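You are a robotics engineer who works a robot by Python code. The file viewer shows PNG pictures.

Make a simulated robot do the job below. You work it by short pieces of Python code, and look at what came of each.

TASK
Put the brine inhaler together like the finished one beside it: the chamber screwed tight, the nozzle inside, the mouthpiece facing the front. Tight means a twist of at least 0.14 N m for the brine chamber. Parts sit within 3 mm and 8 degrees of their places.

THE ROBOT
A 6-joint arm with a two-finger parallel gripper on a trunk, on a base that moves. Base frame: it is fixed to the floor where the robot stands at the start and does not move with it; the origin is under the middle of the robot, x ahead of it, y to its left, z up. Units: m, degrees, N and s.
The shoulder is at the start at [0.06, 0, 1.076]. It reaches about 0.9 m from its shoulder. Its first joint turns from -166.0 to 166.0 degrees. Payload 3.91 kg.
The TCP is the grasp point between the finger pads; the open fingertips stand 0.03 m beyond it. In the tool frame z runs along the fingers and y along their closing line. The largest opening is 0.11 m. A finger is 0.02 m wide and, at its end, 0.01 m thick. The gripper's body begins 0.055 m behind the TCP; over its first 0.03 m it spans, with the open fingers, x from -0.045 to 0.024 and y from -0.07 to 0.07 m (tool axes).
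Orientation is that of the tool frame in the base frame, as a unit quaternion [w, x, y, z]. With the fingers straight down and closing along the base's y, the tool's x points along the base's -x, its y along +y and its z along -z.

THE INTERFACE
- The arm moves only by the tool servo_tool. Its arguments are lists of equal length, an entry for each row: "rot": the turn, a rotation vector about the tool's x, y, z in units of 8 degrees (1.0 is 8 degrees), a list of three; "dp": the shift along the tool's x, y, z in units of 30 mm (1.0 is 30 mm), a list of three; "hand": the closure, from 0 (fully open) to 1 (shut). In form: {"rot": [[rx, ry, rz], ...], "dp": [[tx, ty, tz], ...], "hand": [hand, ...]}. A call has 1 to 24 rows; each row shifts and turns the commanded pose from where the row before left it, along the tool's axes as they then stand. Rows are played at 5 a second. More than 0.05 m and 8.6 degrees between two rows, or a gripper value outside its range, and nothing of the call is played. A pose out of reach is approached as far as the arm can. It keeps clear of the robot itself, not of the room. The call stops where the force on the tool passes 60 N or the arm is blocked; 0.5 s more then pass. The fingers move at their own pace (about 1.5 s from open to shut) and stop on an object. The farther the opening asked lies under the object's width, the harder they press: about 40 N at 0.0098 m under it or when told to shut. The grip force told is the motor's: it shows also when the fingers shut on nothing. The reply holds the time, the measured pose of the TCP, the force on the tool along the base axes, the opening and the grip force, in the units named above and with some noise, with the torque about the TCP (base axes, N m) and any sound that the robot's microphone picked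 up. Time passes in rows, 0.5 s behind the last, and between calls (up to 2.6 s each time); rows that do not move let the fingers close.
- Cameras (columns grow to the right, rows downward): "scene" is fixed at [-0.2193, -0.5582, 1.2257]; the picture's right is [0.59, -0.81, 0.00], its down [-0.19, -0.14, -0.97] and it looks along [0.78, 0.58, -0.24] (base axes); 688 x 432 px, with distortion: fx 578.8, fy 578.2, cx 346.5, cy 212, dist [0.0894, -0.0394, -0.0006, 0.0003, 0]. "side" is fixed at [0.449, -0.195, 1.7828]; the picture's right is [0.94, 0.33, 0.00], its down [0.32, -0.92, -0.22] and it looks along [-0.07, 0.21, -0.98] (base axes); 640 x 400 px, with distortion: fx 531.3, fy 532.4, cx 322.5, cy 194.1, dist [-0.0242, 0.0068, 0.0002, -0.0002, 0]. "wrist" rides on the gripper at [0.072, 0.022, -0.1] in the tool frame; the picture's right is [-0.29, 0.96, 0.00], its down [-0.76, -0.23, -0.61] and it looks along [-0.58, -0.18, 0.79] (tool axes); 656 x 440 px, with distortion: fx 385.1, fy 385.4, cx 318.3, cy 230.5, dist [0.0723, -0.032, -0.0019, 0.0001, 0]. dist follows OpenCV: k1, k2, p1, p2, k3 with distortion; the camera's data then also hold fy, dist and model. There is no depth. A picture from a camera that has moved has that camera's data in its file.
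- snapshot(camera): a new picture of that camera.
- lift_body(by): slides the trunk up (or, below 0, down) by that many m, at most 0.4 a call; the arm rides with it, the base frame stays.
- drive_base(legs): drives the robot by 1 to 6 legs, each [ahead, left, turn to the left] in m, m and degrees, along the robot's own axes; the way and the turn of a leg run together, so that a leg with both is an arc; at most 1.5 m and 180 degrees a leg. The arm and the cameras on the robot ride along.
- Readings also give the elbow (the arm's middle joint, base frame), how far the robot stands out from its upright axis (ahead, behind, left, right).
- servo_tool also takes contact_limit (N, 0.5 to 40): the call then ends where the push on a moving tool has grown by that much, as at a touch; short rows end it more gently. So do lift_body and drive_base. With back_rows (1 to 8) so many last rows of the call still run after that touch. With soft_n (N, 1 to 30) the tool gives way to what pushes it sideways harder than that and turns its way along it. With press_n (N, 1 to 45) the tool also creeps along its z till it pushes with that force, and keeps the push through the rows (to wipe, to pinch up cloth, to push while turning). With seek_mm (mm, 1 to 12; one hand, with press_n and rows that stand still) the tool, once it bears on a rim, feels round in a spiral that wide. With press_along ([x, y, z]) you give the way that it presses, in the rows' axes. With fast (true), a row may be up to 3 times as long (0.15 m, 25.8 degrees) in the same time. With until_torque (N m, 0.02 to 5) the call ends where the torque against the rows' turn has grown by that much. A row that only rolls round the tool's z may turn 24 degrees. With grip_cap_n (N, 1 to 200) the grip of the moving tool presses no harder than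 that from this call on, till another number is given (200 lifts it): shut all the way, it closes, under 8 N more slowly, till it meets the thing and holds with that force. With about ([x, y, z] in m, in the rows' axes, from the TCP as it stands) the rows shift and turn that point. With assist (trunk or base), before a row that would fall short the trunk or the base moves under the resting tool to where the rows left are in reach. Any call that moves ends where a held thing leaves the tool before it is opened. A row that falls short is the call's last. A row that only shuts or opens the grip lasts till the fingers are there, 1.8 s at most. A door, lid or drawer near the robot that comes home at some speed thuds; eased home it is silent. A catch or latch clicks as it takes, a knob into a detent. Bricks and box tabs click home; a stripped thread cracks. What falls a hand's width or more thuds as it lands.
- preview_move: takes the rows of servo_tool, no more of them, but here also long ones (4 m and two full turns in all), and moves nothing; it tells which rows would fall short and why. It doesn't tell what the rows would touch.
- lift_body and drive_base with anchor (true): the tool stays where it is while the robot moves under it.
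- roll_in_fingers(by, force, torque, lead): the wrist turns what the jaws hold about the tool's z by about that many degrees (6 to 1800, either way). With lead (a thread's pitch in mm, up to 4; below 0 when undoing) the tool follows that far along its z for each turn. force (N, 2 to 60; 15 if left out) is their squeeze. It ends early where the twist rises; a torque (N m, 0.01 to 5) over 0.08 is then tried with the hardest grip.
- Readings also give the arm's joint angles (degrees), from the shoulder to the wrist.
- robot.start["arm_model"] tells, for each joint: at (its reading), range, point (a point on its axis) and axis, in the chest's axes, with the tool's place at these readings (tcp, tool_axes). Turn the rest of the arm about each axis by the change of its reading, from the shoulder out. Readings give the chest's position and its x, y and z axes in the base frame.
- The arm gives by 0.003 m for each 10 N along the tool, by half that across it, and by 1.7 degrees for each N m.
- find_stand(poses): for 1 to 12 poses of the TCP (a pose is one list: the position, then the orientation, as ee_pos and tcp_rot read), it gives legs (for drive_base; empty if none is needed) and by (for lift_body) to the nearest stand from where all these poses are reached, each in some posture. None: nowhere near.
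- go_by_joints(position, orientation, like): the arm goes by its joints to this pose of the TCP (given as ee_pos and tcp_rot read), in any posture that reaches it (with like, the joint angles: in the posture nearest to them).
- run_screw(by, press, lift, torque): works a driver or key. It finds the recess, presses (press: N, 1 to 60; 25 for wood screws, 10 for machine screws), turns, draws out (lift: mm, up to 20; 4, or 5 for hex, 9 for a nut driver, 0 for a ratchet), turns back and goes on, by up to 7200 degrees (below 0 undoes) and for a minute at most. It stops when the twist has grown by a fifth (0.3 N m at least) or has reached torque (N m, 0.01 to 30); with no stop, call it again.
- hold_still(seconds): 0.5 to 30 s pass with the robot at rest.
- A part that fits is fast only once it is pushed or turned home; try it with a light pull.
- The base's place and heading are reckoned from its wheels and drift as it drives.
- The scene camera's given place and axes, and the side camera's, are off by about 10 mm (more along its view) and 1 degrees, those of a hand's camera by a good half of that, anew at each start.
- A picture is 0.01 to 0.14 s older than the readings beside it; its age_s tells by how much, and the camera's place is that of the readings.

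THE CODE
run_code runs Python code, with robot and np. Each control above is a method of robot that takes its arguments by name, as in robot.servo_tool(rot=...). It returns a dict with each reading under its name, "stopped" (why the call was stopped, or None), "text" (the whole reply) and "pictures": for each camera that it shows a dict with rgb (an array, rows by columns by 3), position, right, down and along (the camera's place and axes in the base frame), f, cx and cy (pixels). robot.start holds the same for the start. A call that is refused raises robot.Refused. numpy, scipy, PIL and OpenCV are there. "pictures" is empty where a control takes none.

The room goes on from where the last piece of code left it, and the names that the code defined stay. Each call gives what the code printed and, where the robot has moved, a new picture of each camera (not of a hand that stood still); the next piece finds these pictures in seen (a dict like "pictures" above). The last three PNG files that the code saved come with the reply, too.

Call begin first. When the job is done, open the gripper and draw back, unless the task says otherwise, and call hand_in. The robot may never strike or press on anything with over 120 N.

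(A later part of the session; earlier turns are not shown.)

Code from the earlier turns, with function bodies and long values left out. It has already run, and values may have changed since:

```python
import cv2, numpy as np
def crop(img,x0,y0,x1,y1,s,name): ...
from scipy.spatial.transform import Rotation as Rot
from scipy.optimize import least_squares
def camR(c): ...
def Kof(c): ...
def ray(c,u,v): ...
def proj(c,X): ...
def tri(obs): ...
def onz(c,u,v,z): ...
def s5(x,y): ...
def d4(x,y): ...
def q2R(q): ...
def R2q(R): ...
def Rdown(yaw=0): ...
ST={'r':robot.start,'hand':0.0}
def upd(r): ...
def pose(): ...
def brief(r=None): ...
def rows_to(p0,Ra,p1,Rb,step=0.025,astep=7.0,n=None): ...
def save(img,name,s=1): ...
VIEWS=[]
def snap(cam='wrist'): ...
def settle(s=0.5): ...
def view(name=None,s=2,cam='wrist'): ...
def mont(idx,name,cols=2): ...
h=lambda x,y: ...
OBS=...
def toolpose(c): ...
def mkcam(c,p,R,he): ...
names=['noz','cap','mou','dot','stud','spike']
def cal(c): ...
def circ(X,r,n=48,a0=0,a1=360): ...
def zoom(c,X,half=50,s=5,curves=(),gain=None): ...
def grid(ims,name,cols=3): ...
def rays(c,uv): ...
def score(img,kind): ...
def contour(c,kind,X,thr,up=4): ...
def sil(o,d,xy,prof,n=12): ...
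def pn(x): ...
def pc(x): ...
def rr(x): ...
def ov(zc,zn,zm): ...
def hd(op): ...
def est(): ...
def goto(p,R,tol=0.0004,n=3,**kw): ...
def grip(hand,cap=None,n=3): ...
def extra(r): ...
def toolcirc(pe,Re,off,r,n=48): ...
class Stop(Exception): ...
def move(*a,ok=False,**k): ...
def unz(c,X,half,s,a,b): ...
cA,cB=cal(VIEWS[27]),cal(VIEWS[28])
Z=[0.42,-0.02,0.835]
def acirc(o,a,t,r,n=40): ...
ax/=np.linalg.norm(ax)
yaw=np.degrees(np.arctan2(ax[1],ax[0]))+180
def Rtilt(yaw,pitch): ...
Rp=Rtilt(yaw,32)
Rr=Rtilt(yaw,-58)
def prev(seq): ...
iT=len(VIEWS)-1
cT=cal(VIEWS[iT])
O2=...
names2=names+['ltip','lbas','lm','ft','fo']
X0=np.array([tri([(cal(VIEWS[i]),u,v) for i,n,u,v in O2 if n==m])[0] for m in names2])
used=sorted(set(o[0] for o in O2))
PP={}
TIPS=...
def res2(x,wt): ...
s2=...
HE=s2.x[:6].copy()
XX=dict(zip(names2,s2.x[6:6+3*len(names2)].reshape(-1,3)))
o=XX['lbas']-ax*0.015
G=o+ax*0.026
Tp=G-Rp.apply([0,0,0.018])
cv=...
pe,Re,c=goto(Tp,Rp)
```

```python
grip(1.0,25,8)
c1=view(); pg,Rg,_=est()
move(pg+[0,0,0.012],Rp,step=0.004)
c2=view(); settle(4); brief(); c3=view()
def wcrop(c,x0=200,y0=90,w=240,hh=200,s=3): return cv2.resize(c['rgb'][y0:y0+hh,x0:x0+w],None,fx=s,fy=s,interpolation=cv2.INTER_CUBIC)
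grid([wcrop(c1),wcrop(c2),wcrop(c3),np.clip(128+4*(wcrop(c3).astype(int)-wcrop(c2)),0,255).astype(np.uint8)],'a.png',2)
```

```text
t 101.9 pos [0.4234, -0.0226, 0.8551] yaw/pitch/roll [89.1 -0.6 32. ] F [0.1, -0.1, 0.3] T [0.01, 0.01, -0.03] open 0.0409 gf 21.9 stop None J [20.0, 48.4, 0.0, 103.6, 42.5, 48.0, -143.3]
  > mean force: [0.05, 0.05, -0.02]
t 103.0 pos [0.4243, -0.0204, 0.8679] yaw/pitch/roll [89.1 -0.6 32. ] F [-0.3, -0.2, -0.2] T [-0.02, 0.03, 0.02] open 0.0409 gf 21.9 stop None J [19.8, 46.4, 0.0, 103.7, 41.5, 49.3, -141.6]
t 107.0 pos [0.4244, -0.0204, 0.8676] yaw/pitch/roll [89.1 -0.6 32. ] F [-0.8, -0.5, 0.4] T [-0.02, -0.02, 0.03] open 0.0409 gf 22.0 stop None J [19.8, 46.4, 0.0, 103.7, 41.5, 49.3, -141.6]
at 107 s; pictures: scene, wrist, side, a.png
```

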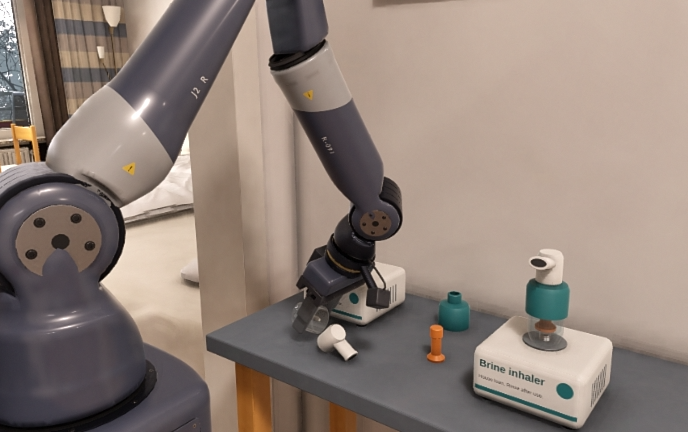

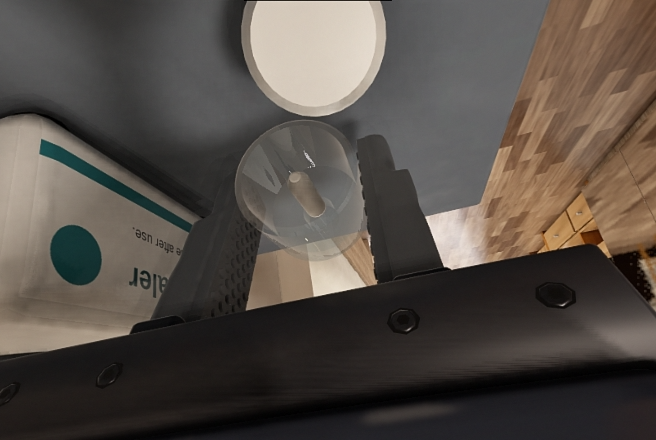

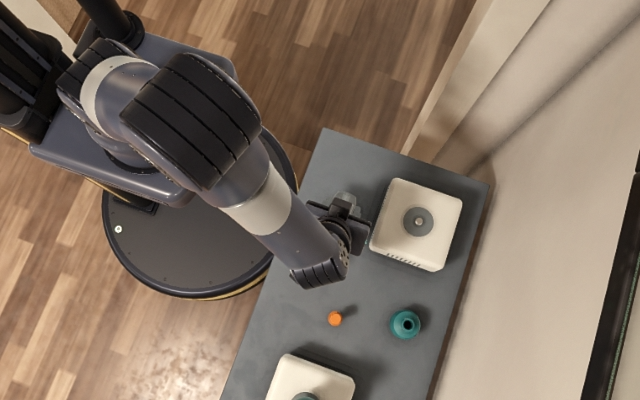

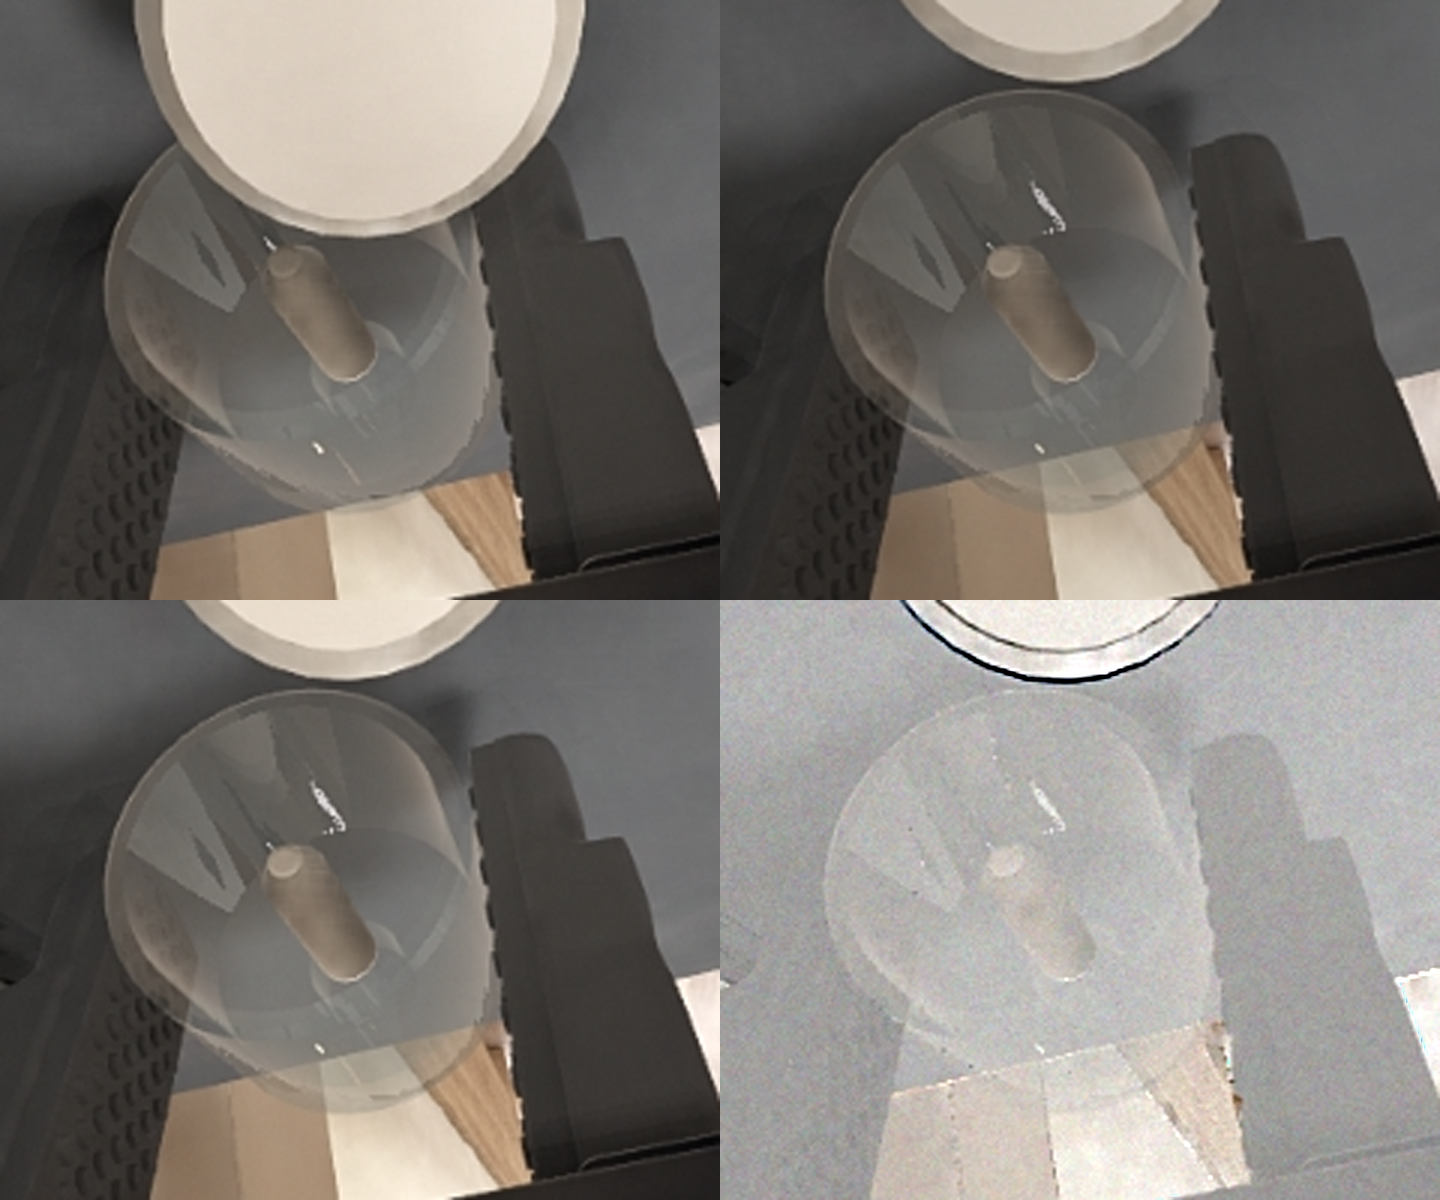

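```python
off=Rg.inv().apply(G-pg); print('G in tool',off)
def about(Gp,R): return np.array(Gp)-R.apply(off)
move(about([0.425,-0.008,0.862],Rp),Rp,step=0.005)
move(about([0.405,0.03,0.862],Rp),Rp,step=0.008)
for a in (10,-12,-35,-58):
    R=Rtilt(yaw,a); move(about([0.405,0.03,0.862],R),R,astep=4)
settle(); pe,Re,c=est(); print(pe,pe+Re.apply(off))
```

```text
G in tool [-0.0006 -0.0007  0.0192]
t 108.2 pos [0.4232, -0.021, 0.8786] yaw/pitch/roll [88.9 -0.6 32. ] F [-0.4, 0.7, -0.9] T [0.04, 0.0, 0.03] open 0.0409 gf 21.4 stop None J [19.6, 44.8, 0.0, 104.0, 40.8, 50.3, -140.3]
t 109.9 pos [0.405, 0.0188, 0.8775] yaw/pitch/roll [89.3 -0.5 31.9] F [0.4, 0.2, 0.5] T [0.01, 0.02, -0.03] open 0.0409 gf 22.4 stop None J [14.6, 42.7, 0.0, 109.6, 45.5, 46.1, -141.3]
t 111.6 pos [0.4055, 0.0289, 0.88] yaw/pitch/roll [89.  -0.1  9.6] F [-0.1, -0.4, -0.3] T [0.0, 0.02, 0.0] open 0.0409 gf 21.7 stop None J [1.1, 36.8, 0.0, 111.8, 18.1, 32.7, -105.2]
t 113.3 pos [0.404, 0.0318, 0.8829] yaw/pitch/roll [ 88.6   0.3 -11.9] F [-0.5, 0.3, -0.5] T [0.03, 0.02, 0.0] open 0.0409 gf 21.3 stop None J [-12.0, 37.4, 0.0, 110.2, -19.2, 36.7, -60.8]
t 114.9 pos [0.4041, 0.0416, 0.8775] yaw/pitch/roll [ 89.2   0.7 -34.8] F [0.4, 0.5, -0.3] T [0.04, -0.03, 0.02] open 0.0409 gf 21.3 stop None J [-24.6, 45.4, 0.0, 104.6, -39.5, 53.8, -33.8]
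t 117.1 pos [0.4046, 0.0451, 0.8729] yaw/pitch/roll [ 89.3   0.6 -58. ] F [-0.9, -0.3, -0.2] T [0.0, 0.04, 0.03] open 0.0409 gf 21.6 stop None J [-32.2, 57.3, 0.0, 96.9, -47.7, 73.9, -22.0]
[0.4049 0.0451 0.8727] [0.4054 0.0291 0.862 ]
at 118 s; pictures: scene, wrist, side
```

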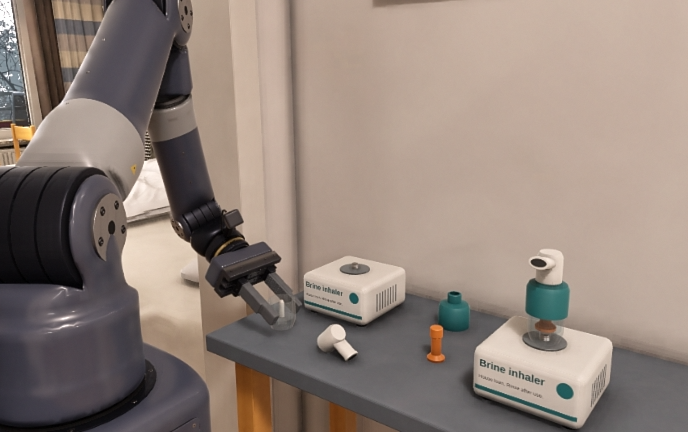

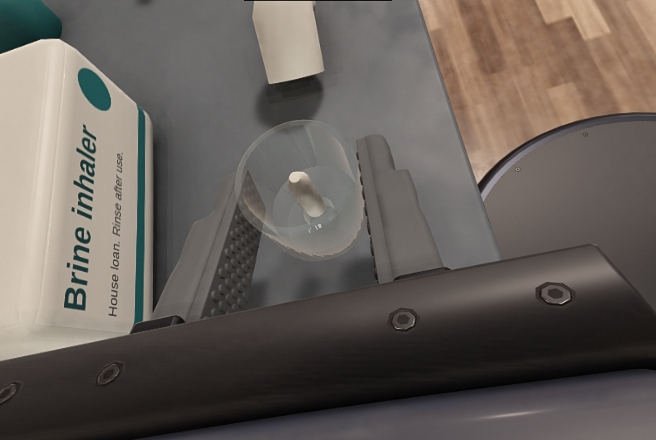

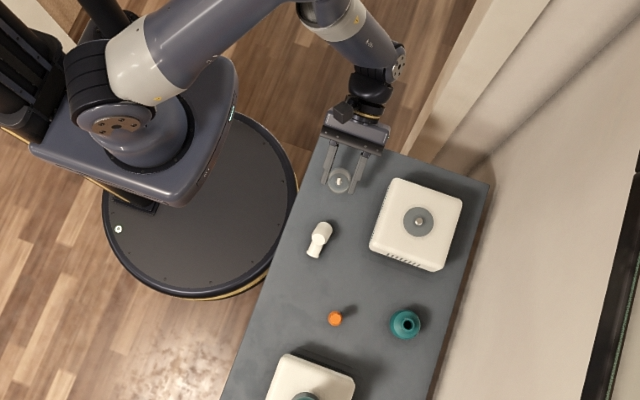

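```python
r=move(pe+[0,0,-0.021],Rr,step=0.001,contact_limit=2.5,ok=True)
settle(); extra(ST['r']); pe,Re,c=est(); print(pe,pe+Re.apply(off))
```

```text
t 122.0 pos [0.4054, 0.0449, 0.8569] yaw/pitch/roll [ 89.3   0.9 -57.9] F [-0.8, -0.3, 0.0] T [-0.01, -0.01, 0.0] open 0.0409 gf 21.9 stop stopped in row 19: the force on the tool changed by as much as was asked; the commanded pose now lies on the row's line, as far along as the tool got J [-32.2, 59.8, 0.0, 96.1, -48.1, 72.8, -20.7]
  > stopped in row 19: the force on the tool changed by as much as was asked; the commanded pose now lies on the row's line, as far along as the tool got
  > mean force: [-0.11, -0.11, -0.31]
[0.4054 0.045  0.8566] [0.4059 0.0291 0.8459]
at 122 s; pictures: scene, wrist, side
```

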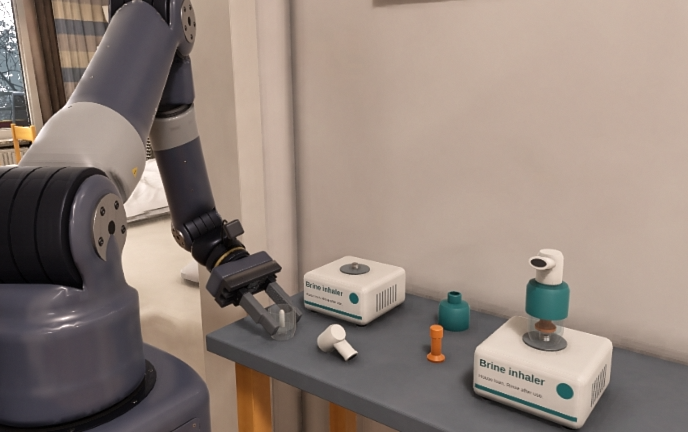

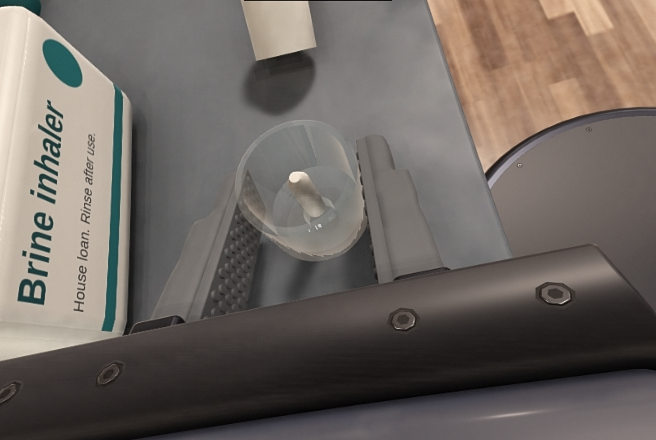

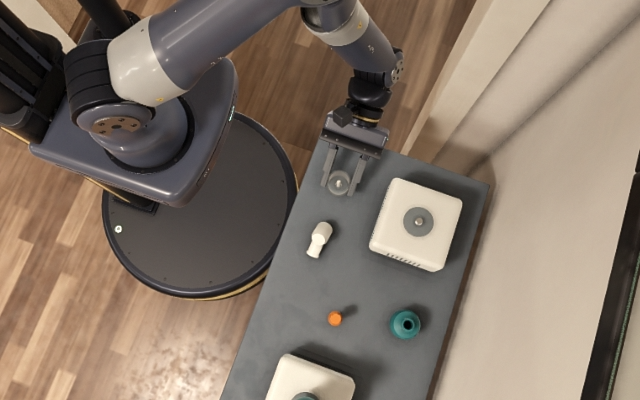

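```python
grip(hd(0.07),None,4)
move(pe+[0,0.01,0.06],Rr,step=0.01)
move([0.405,0.04,0.94],Rtilt(yaw,-30))
move([0.405,0.029,0.925],Rdown(90))
pe,Re,c=goto([0.4055,0.029,0.905],Rdown(90),step=0.01)
ZT=0.8195
CH=np.array([0.4057,0.029,ZT+0.0445,0.021])
def chm(xy,z0): return [circ([*xy,z0+0.0445],0.021),circ([*xy,z0],0.0165),circ([*xy,z0+0.015],0.004,12),circ([*xy,z0+0.042],0.002,8)]
grid([zoom(c,CH[:3]-[0,0,0.015],90,5,chm(CH[:2],ZT),gain=1.5)],'a.png',1)
```

```text
t 123.8 pos [0.4029, 0.0452, 0.8556] yaw/pitch/roll [ 89.6   1.  -58.4] F [-0.2, -0.6, 0.4] T [0.0, -0.01, 0.0] open 0.0702 gf 0.0 stop None J [-32.2, 60.0, 0.0, 96.0, -48.0, 73.1, -21.0]
  > mean force: [0.04, -0.07, 0.13]
t 125.7 pos [0.4068, 0.0541, 0.9181] yaw/pitch/roll [ 89.6   0.8 -57.6] F [-0.5, 0.2, -0.1] T [0.03, 0.0, 0.01] open 0.0702 gf 0.0 stop None J [-32.9, 50.9, 0.0, 97.0, -45.6, 78.2, -26.9]
t 127.0 pos [0.4042, 0.04, 0.9394] yaw/pitch/roll [ 88.6   0.2 -30.3] F [-0.6, 0.3, -1.1] T [-0.01, -0.03, 0.01] open 0.0702 gf 0.0 stop None J [-22.3, 34.1, 0.0, 105.8, -33.2, 57.5, -43.9]
t 128.3 pos [0.4048, 0.0281, 0.9266] yaw/pitch/roll [90.2  0.2  0.2] F [0.3, 0.7, -0.3] T [0.01, 0.02, -0.01] open 0.0702 gf 0.0 stop None J [-4.6, 29.3, 0.0, 110.6, 0.3, 40.2, -85.9]
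est [0.4056 0.0293 0.9053] [90.02 -0.23 -0.04] F [0.5, 0.4, -0.3] open 0.0702
at 132 s; pictures: scene, wrist, side, a.png
```

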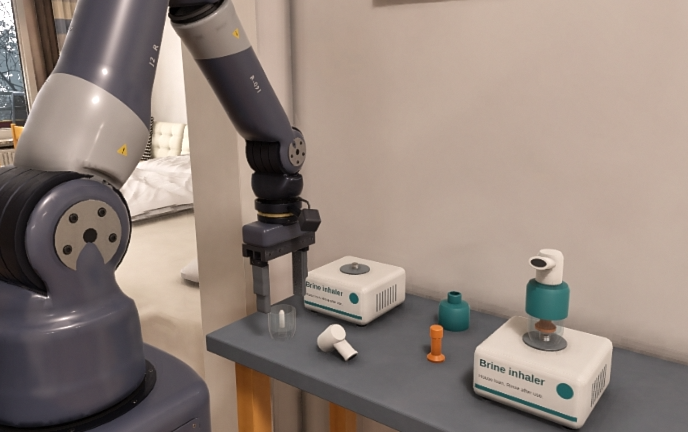

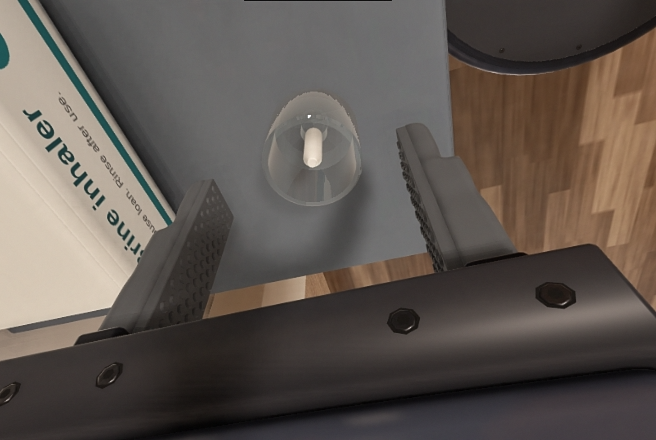

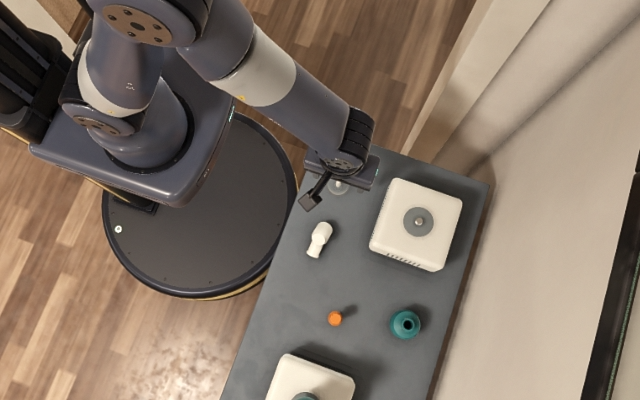

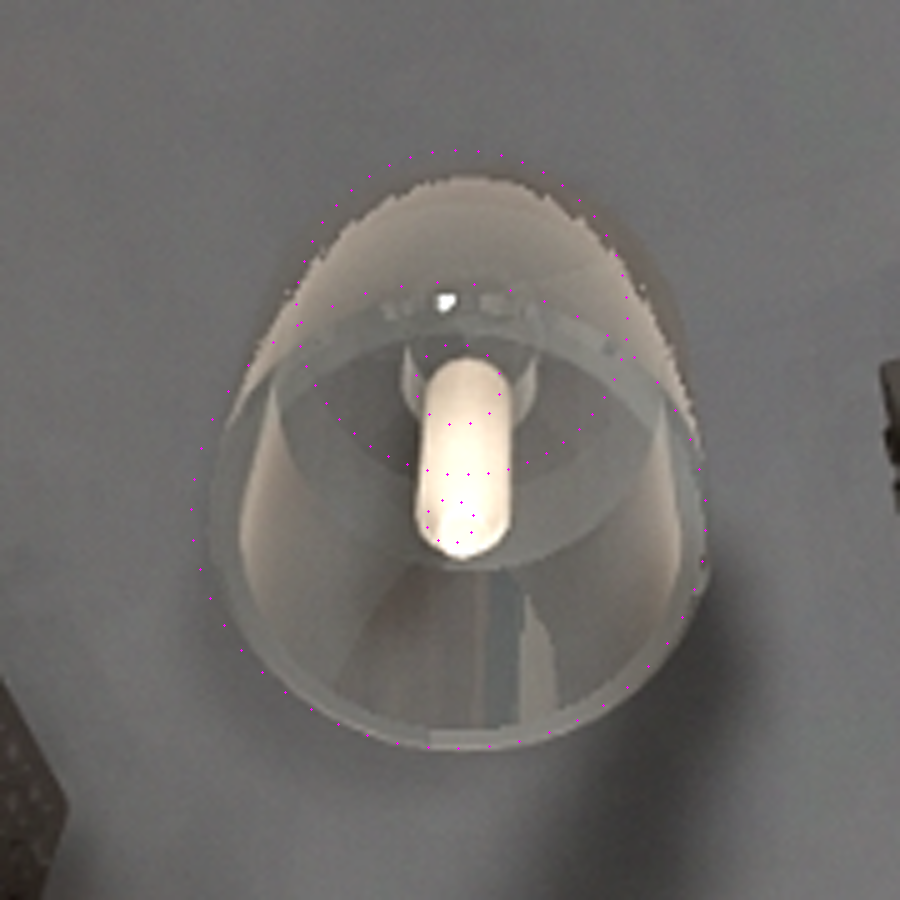

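```python
CH[:2]=[0.4050,0.0299]
move([CH[0],CH[1],0.857],Rdown(90),step=0.01,contact_limit=5)
pe,Re,c=goto([CH[0],CH[1],0.857],Rdown(90))
a=zoom(c,CH[:3]-[0,0,0.015],110,3,chm(CH[:2],ZT-0.001),gain=1.5)
grip(1.0,30,8)
settle(); pg,Rg,c1=est(); print(pg)
b=zoom(c1,CH[:3]-[0,0,0.015],110,3,chm(pg[:2],ZT-0.001),gain=1.5)
grid([a,b],'b.png',2)
move(pg+[0,0,0.006],Rdown(90),step=0.003)
c2=view(); settle(4); 
move(pg+[0.02,0,0.006],Rdown(90),step=0.01);move(pg+[0.02,0.02,0.006],Rdown(90),step=0.01);move(pg+[0,0,0.006],Rdown(90),step=0.01)
c3=view()
grid([wcrop(c1),wcrop(c2),wcrop(c3),np.clip(128+4*(wcrop(c3).astype(int)-wcrop(c2)),0,255).astype(np.uint8)],'a.png',2)
```

```text
t 134.2 pos [0.4045, 0.0305, 0.8584] yaw/pitch/roll [90.2 -0.1  0.2] F [0.4, 1.0, -0.7] T [-0.03, -0.01, -0.03] open 0.0702 gf 0.1 stop None J [-4.7, 40.2, 0.0, 111.5, 0.7, 28.4, -86.1]
est [0.4055 0.0297 0.8569] [90.11 -0.01 -0.24] F [0.2, 0.4, -0.2] open 0.0702
t 139.8 pos [0.4053, 0.0296, 0.8564] yaw/pitch/roll [90.1 -0.2 -0.2] F [0.2, 0.9, -0.9] T [0.02, -0.03, -0.02] open 0.0416 gf 27.1 stop None J [-5.0, 40.4, 0.0, 111.4, -0.2, 27.9, -85.0]
  > mean force: [-0.02, 0.09, 0.06]
[0.4056 0.0297 0.8567]
t 141.4 pos [0.4058, 0.0299, 0.862] yaw/pitch/roll [90.1  0.2  0.2] F [-0.1, 0.2, 0.1] T [0.01, -0.03, 0.01] open 0.0416 gf 27.6 stop None J [-4.7, 39.6, 0.0, 111.1, 0.7, 29.4, -86.0]
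t 146.4 pos [0.4267, 0.03, 0.8623] yaw/pitch/roll [90.2 -0.2 -0.2] F [-0.3, -0.2, -0.1] T [0.0, 0.03, 0.0] open 0.0416 gf 27.3 stop None J [-4.6, 41.1, 0.0, 107.3, -0.3, 31.5, -85.3]
t 147.1 pos [0.425, 0.0506, 0.8618] yaw/pitch/roll [89.7  0.2  0.1] F [0.3, 0.2, -0.4] T [-0.04, 0.03, 0.0] open 0.0416 gf 27.3 stop None J [-7.7, 41.2, 0.0, 107.0, 0.2, 31.9, -82.1]
t 148.0 pos [0.4063, 0.0291, 0.8642] yaw/pitch/roll [90.2 -0.1 -0.2] F [-0.5, 0.0, -0.4] T [-0.02, -0.02, 0.0] open 0.0416 gf 27.3 stop None J [-4.8, 39.2, 0.0, 111.3, -0.4, 29.4, -85.0]
at 148 s; pictures: scene, wrist, side, b.png, a.png
```

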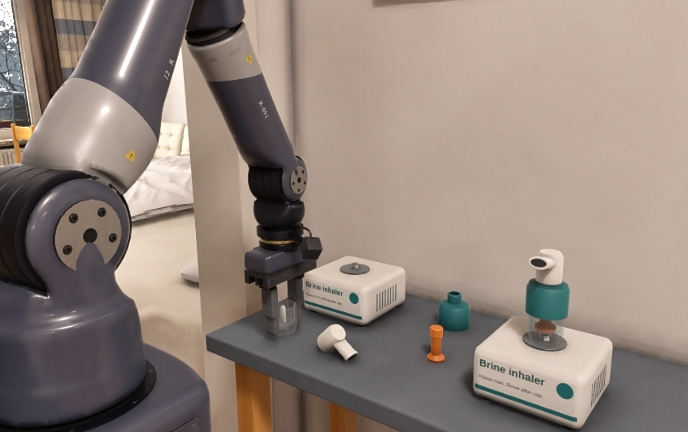

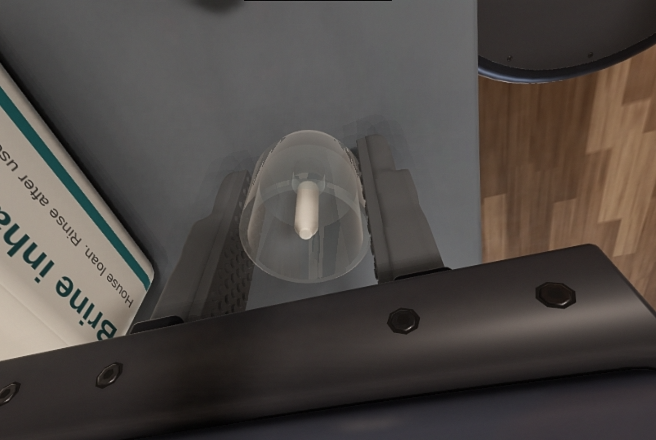

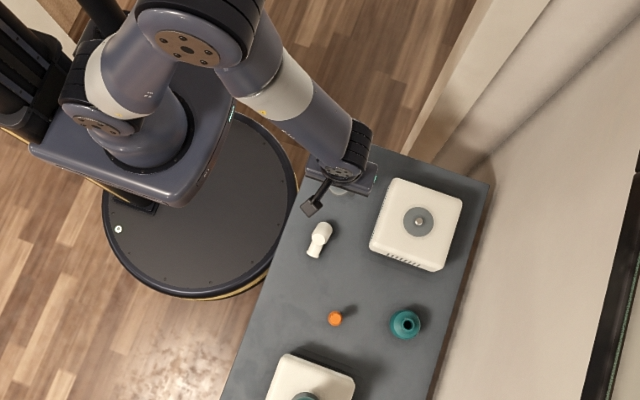

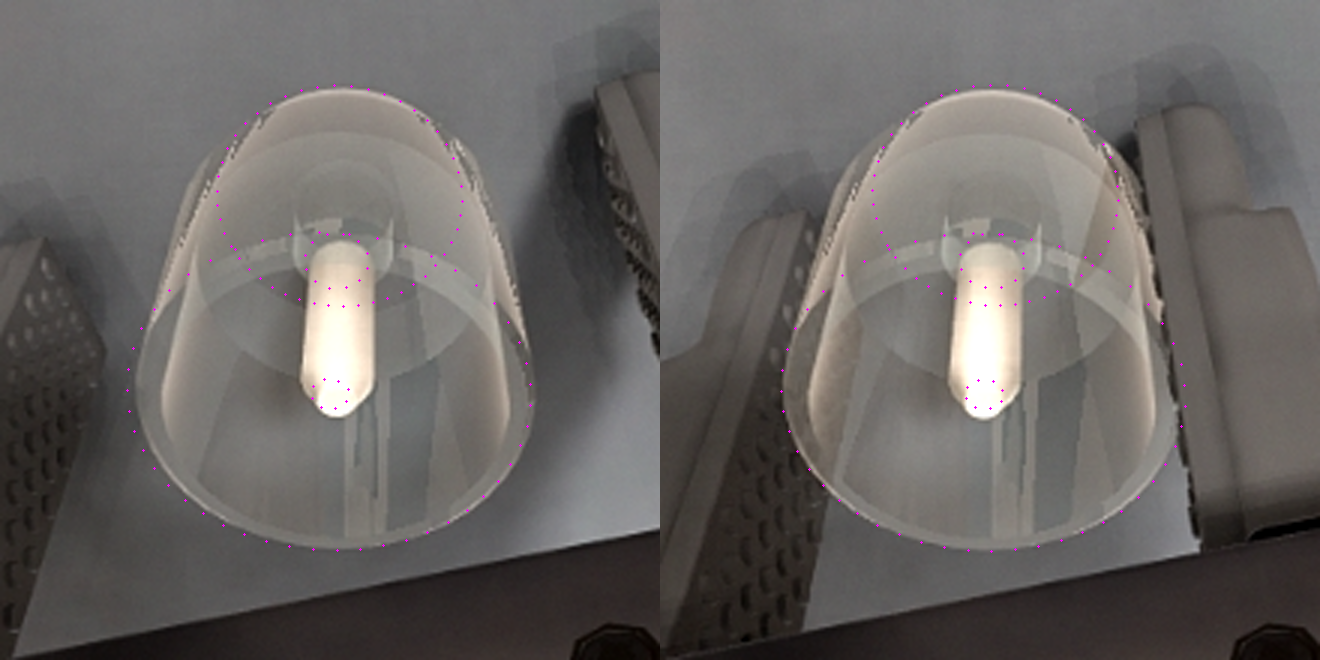

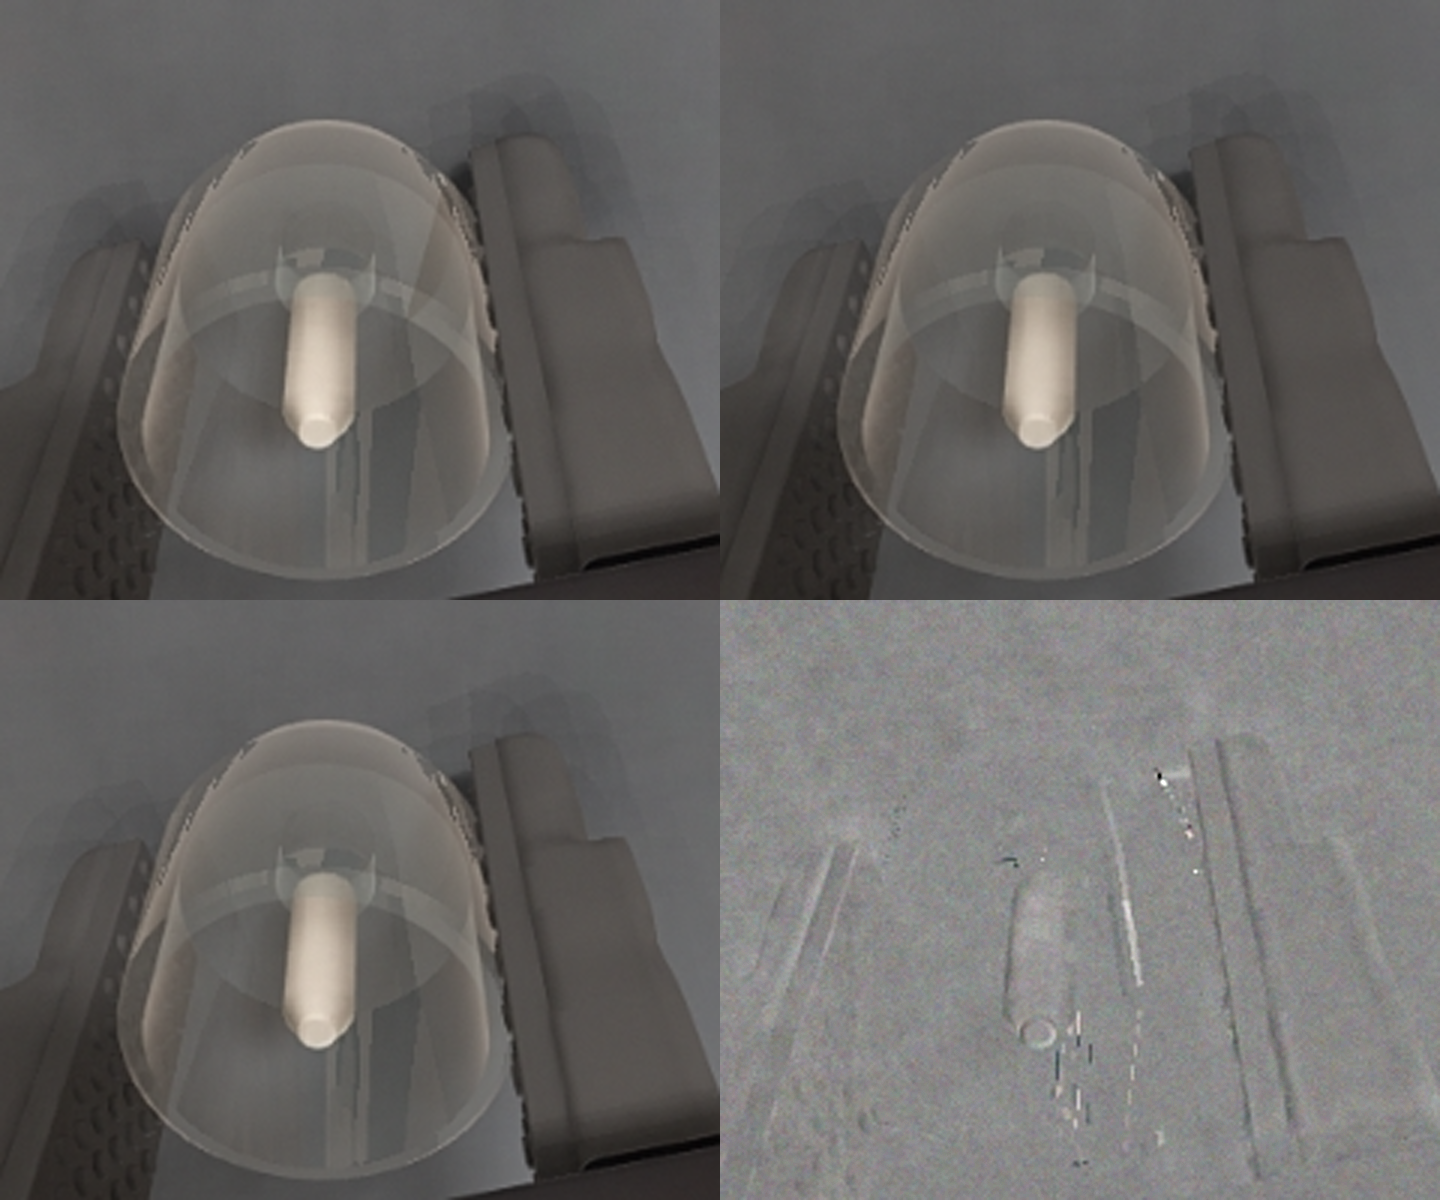

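```python
HB=0.038
SX=XX['stud'][:2].copy(); ZS=0.8988; ZD=ZS-0.0078
move([0.44,0.02,0.864],Rdown(90),step=0.008)
move([0.45,0.015,0.946],Rdown(90),step=0.008)
move([SX[0],SX[1],0.946],Rdown(90),step=0.008)
pe,Re,c=goto([SX[0],SX[1],ZS+HB+0.004],Rdown(90),step=0.004)
grid([zoom(c,[*SX,0.905],90,6,[circ([*SX,ZD],0.0255),circ([*SX,ZS],0.005,16),toolcirc(pe,Re,[0,0,HB],0.0165),toolcirc(pe,Re,[0,0,HB-0.0445],0.021)],gain=1.3)],'a.png',1)
```

```text
t 149.5 pos [0.4404, 0.0205, 0.8635] yaw/pitch/roll [89.8 -0.   0.3] F [-0.1, -0.9, 0.4] T [0.04, -0.01, -0.01] open 0.0416 gf 27.5 stop None J [-2.7, 42.0, 0.0, 105.0, 0.9, 33.0, -87.7]
t 152.3 pos [0.4482, 0.013, 0.9462] yaw/pitch/roll [90.2 -0.2  0. ] F [-0.1, 0.6, -0.1] T [0.03, 0.02, -0.03] open 0.0416 gf 27.3 stop None J [-1.9, 31.1, 0.0, 102.1, 0.0, 46.5, -88.2]
t 155.4 pos [0.5577, 0.0023, 0.9459] yaw/pitch/roll [90.2 -0.2  0. ] F [0.8, -0.3, -0.5] T [-0.02, 0.01, 0.0] open 0.0416 gf 26.9 stop None J [-0.2, 44.0, 0.0, 79.1, 0.0, 56.7, -90.0]
est [0.5579 0.0001 0.9395] [90.28 -0.08 -0.08] F [0.0, -0.3, -0.9] open 0.0416
at 159 s; pictures: scene, wrist, side, a.png
```

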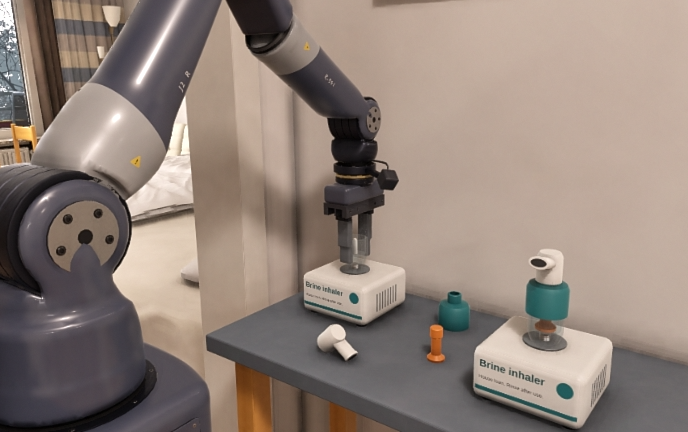

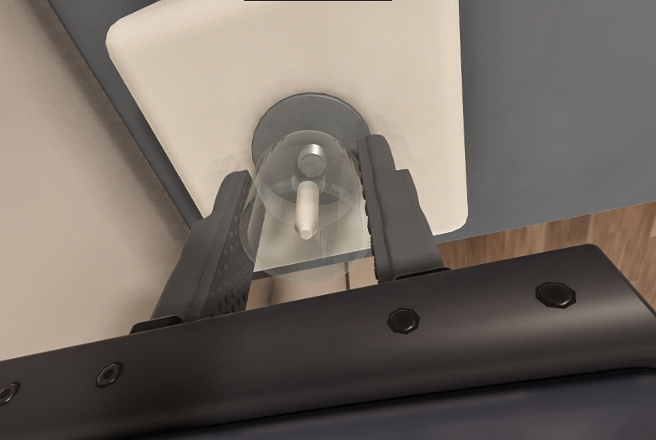

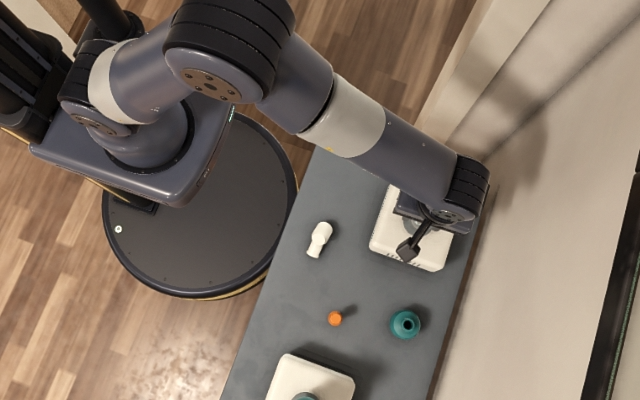

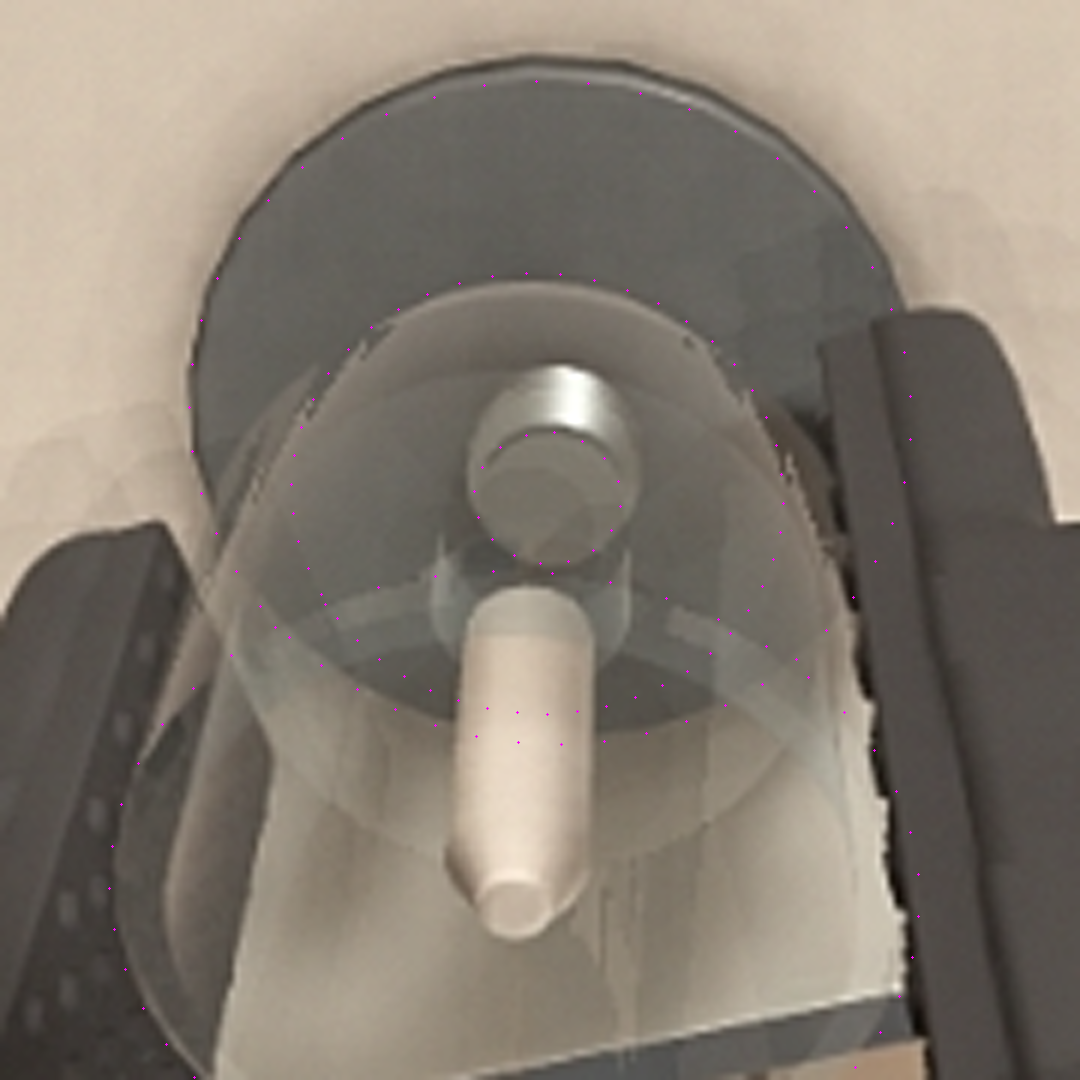

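```python
def rel(d,n=1,R=None,ok=False,tail=0,**kw):
    R=R or pose()[1]; v=(R.inv().apply(np.array(d,float))/n/0.03).tolist()
    r=upd(robot.servo_tool(rot=[[0,0,0]]*(n+tail),dp=[v]*n+[[0,0,0]]*tail,hand=[ST['hand']]*(n+tail),**kw)); brief(); extra(r)
    if r['stopped'] and not ok: raise Stop(r['stopped'])
    return r
rel([-0.0005,0.0005,0])
rel([0,0,-0.012],n=16,contact_limit=3,ok=True)
settle(); extra(ST['r']); pe,Re,c=est(); print(pe, 'bottom over stud top',pe[2]-HB-ZS)
def chk(c,pe,Re): return zoom(c,[*SX,0.905],90,6,[circ([*SX,ZD],0.0255),circ([*SX,ZS],0.005,16),toolcirc(pe,Re,[0,0,HB],0.0165),toolcirc(pe,Re,[0,0,HB-0.0445],0.021)],gain=1.3)
grid([chk(c,pe,Re)],'a.png',1)
```

```text
t 159.2 pos [0.5566, 0.002, 0.9404] yaw/pitch/roll [90.3 -0.1 -0.1] F [-0.2, -0.6, -0.7] T [0.05, 0.0, 0.03] open 0.0416 gf 26.7 stop None J [-0.1, 44.3, 0.0, 79.3, -0.1, 56.2, -90.0]
t 161.7 pos [0.5579, 0.0012, 0.935] yaw/pitch/roll [90.3  0.  -0. ] F [-1.7, -2.0, -1.1] T [0.05, 0.0, 0.03] open 0.0416 gf 26.8 stop stopped in row 10: the force on the tool changed by as much as was asked; the commanded pose now lies on the row's line, as far along as the tool got J [0.0, 44.8, 0.0, 79.6, 0.0, 55.5, -90.1]
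  > stopped in row 10: the force on the tool changed by as much as was asked; the commanded pose now lies on the row's line, as far along as the tool got
  > mean force: [-2.99, -2.04, -0.56]
[0.5573 0.0005 0.9351] bottom over stud top -0.0017423993620193645
at 162 s; pictures: scene, wrist, side, a.png
```

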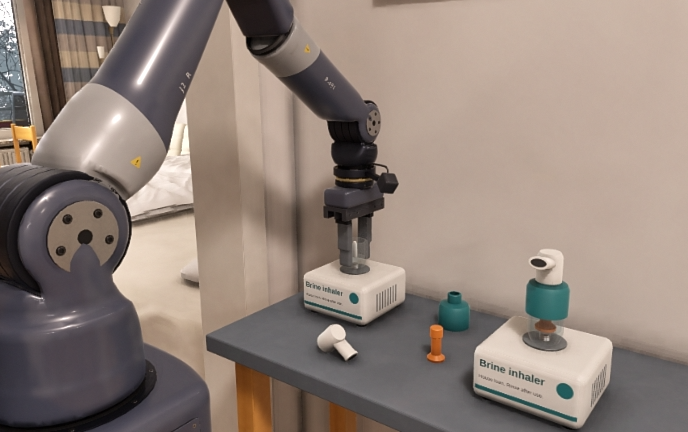

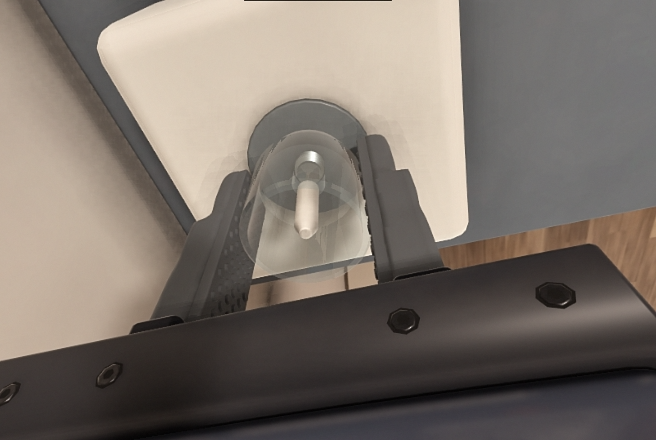

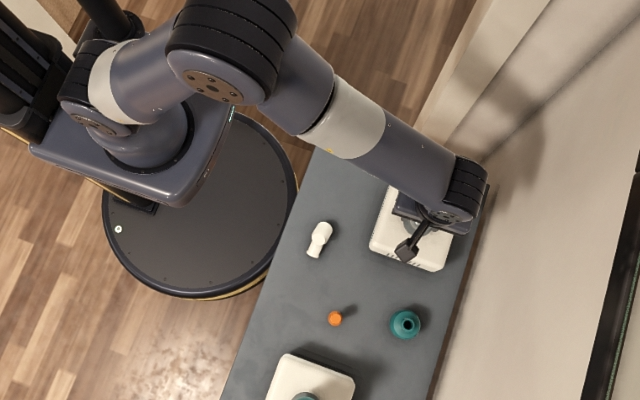

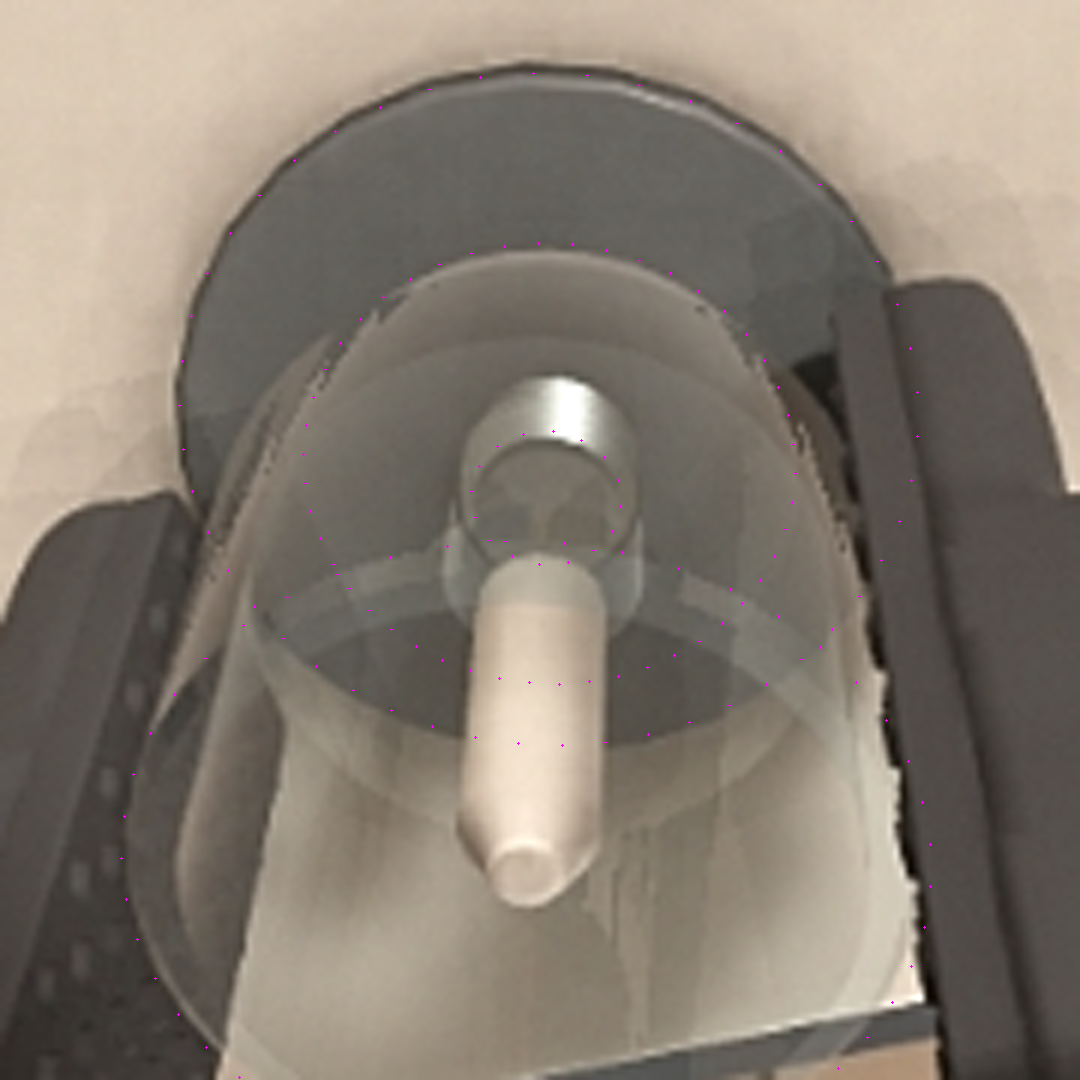

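```python
rel([-0.0005,-0.0003,0],tail=3)
r=upd(robot.servo_tool(rot=[[0,0,0]]*5,dp=[[0,0,0]]*5,hand=[1]*5,press_n=5)); brief(); extra(r)
def turn(deg,per=8,press=5,tq=0.12,**kw):
    n=int(np.ceil(abs(deg)/per))
    k=dict(kw)
    if press: k['press_n']=press
    if tq: k['until_torque']=tq
    r=upd(robot.servo_tool(rot=[[0,0,deg/n/8]]*n,dp=[[0,0,0]]*n,hand=[ST['hand']]*n,**k)); brief(); extra(r); return r
r=turn(90)
settle(); extra(ST['r']); pe,Re,c=est(); print(pe, 'bottom over stud top',pe[2]-HB-ZS)
grid([chk(c,pe,Re)],'a.png',1)
```

```text
t 163.1 pos [0.5579, 0.0012, 0.935] yaw/pitch/roll [90.3  0.  -0. ] F [-2.9, -2.6, -1.3] T [0.04, -0.02, 0.04] open 0.0416 gf 27.5 stop None J [0.0, 44.8, 0.0, 79.6, 0.0, 55.6, -90.1]
  > mean force: [-2.79, -1.33, -0.5]
t 164.3 pos [0.5579, 0.0012, 0.935] yaw/pitch/roll [90.3  0.  -0. ] F [-2.6, -0.2, 3.6] T [0.04, 0.02, 0.0] open 0.0416 gf 27.2 stop None J [0.0, 44.9, 0.0, 79.5, 0.0, 55.6, -90.1]
  > mean force: [-2.95, -1.51, 4.04]
t 167.1 pos [0.5555, -0.0003, 0.9338] yaw/pitch/roll [-0.1  0.  -0.1] F [-4.7, 1.1, 4.1] T [0.2, 0.13, 0.08] open 0.0416 gf 27.1 stop None J [-0.1, 44.9, 0.0, 79.7, -0.1, 55.4, 0.2]
  > mean force: [-4.33, 0.51, 3.78]
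[0.5558 0.0007 0.9342] bottom over stud top -0.0025895840229400724
at 168 s; pictures: scene, wrist, side, a.png
```

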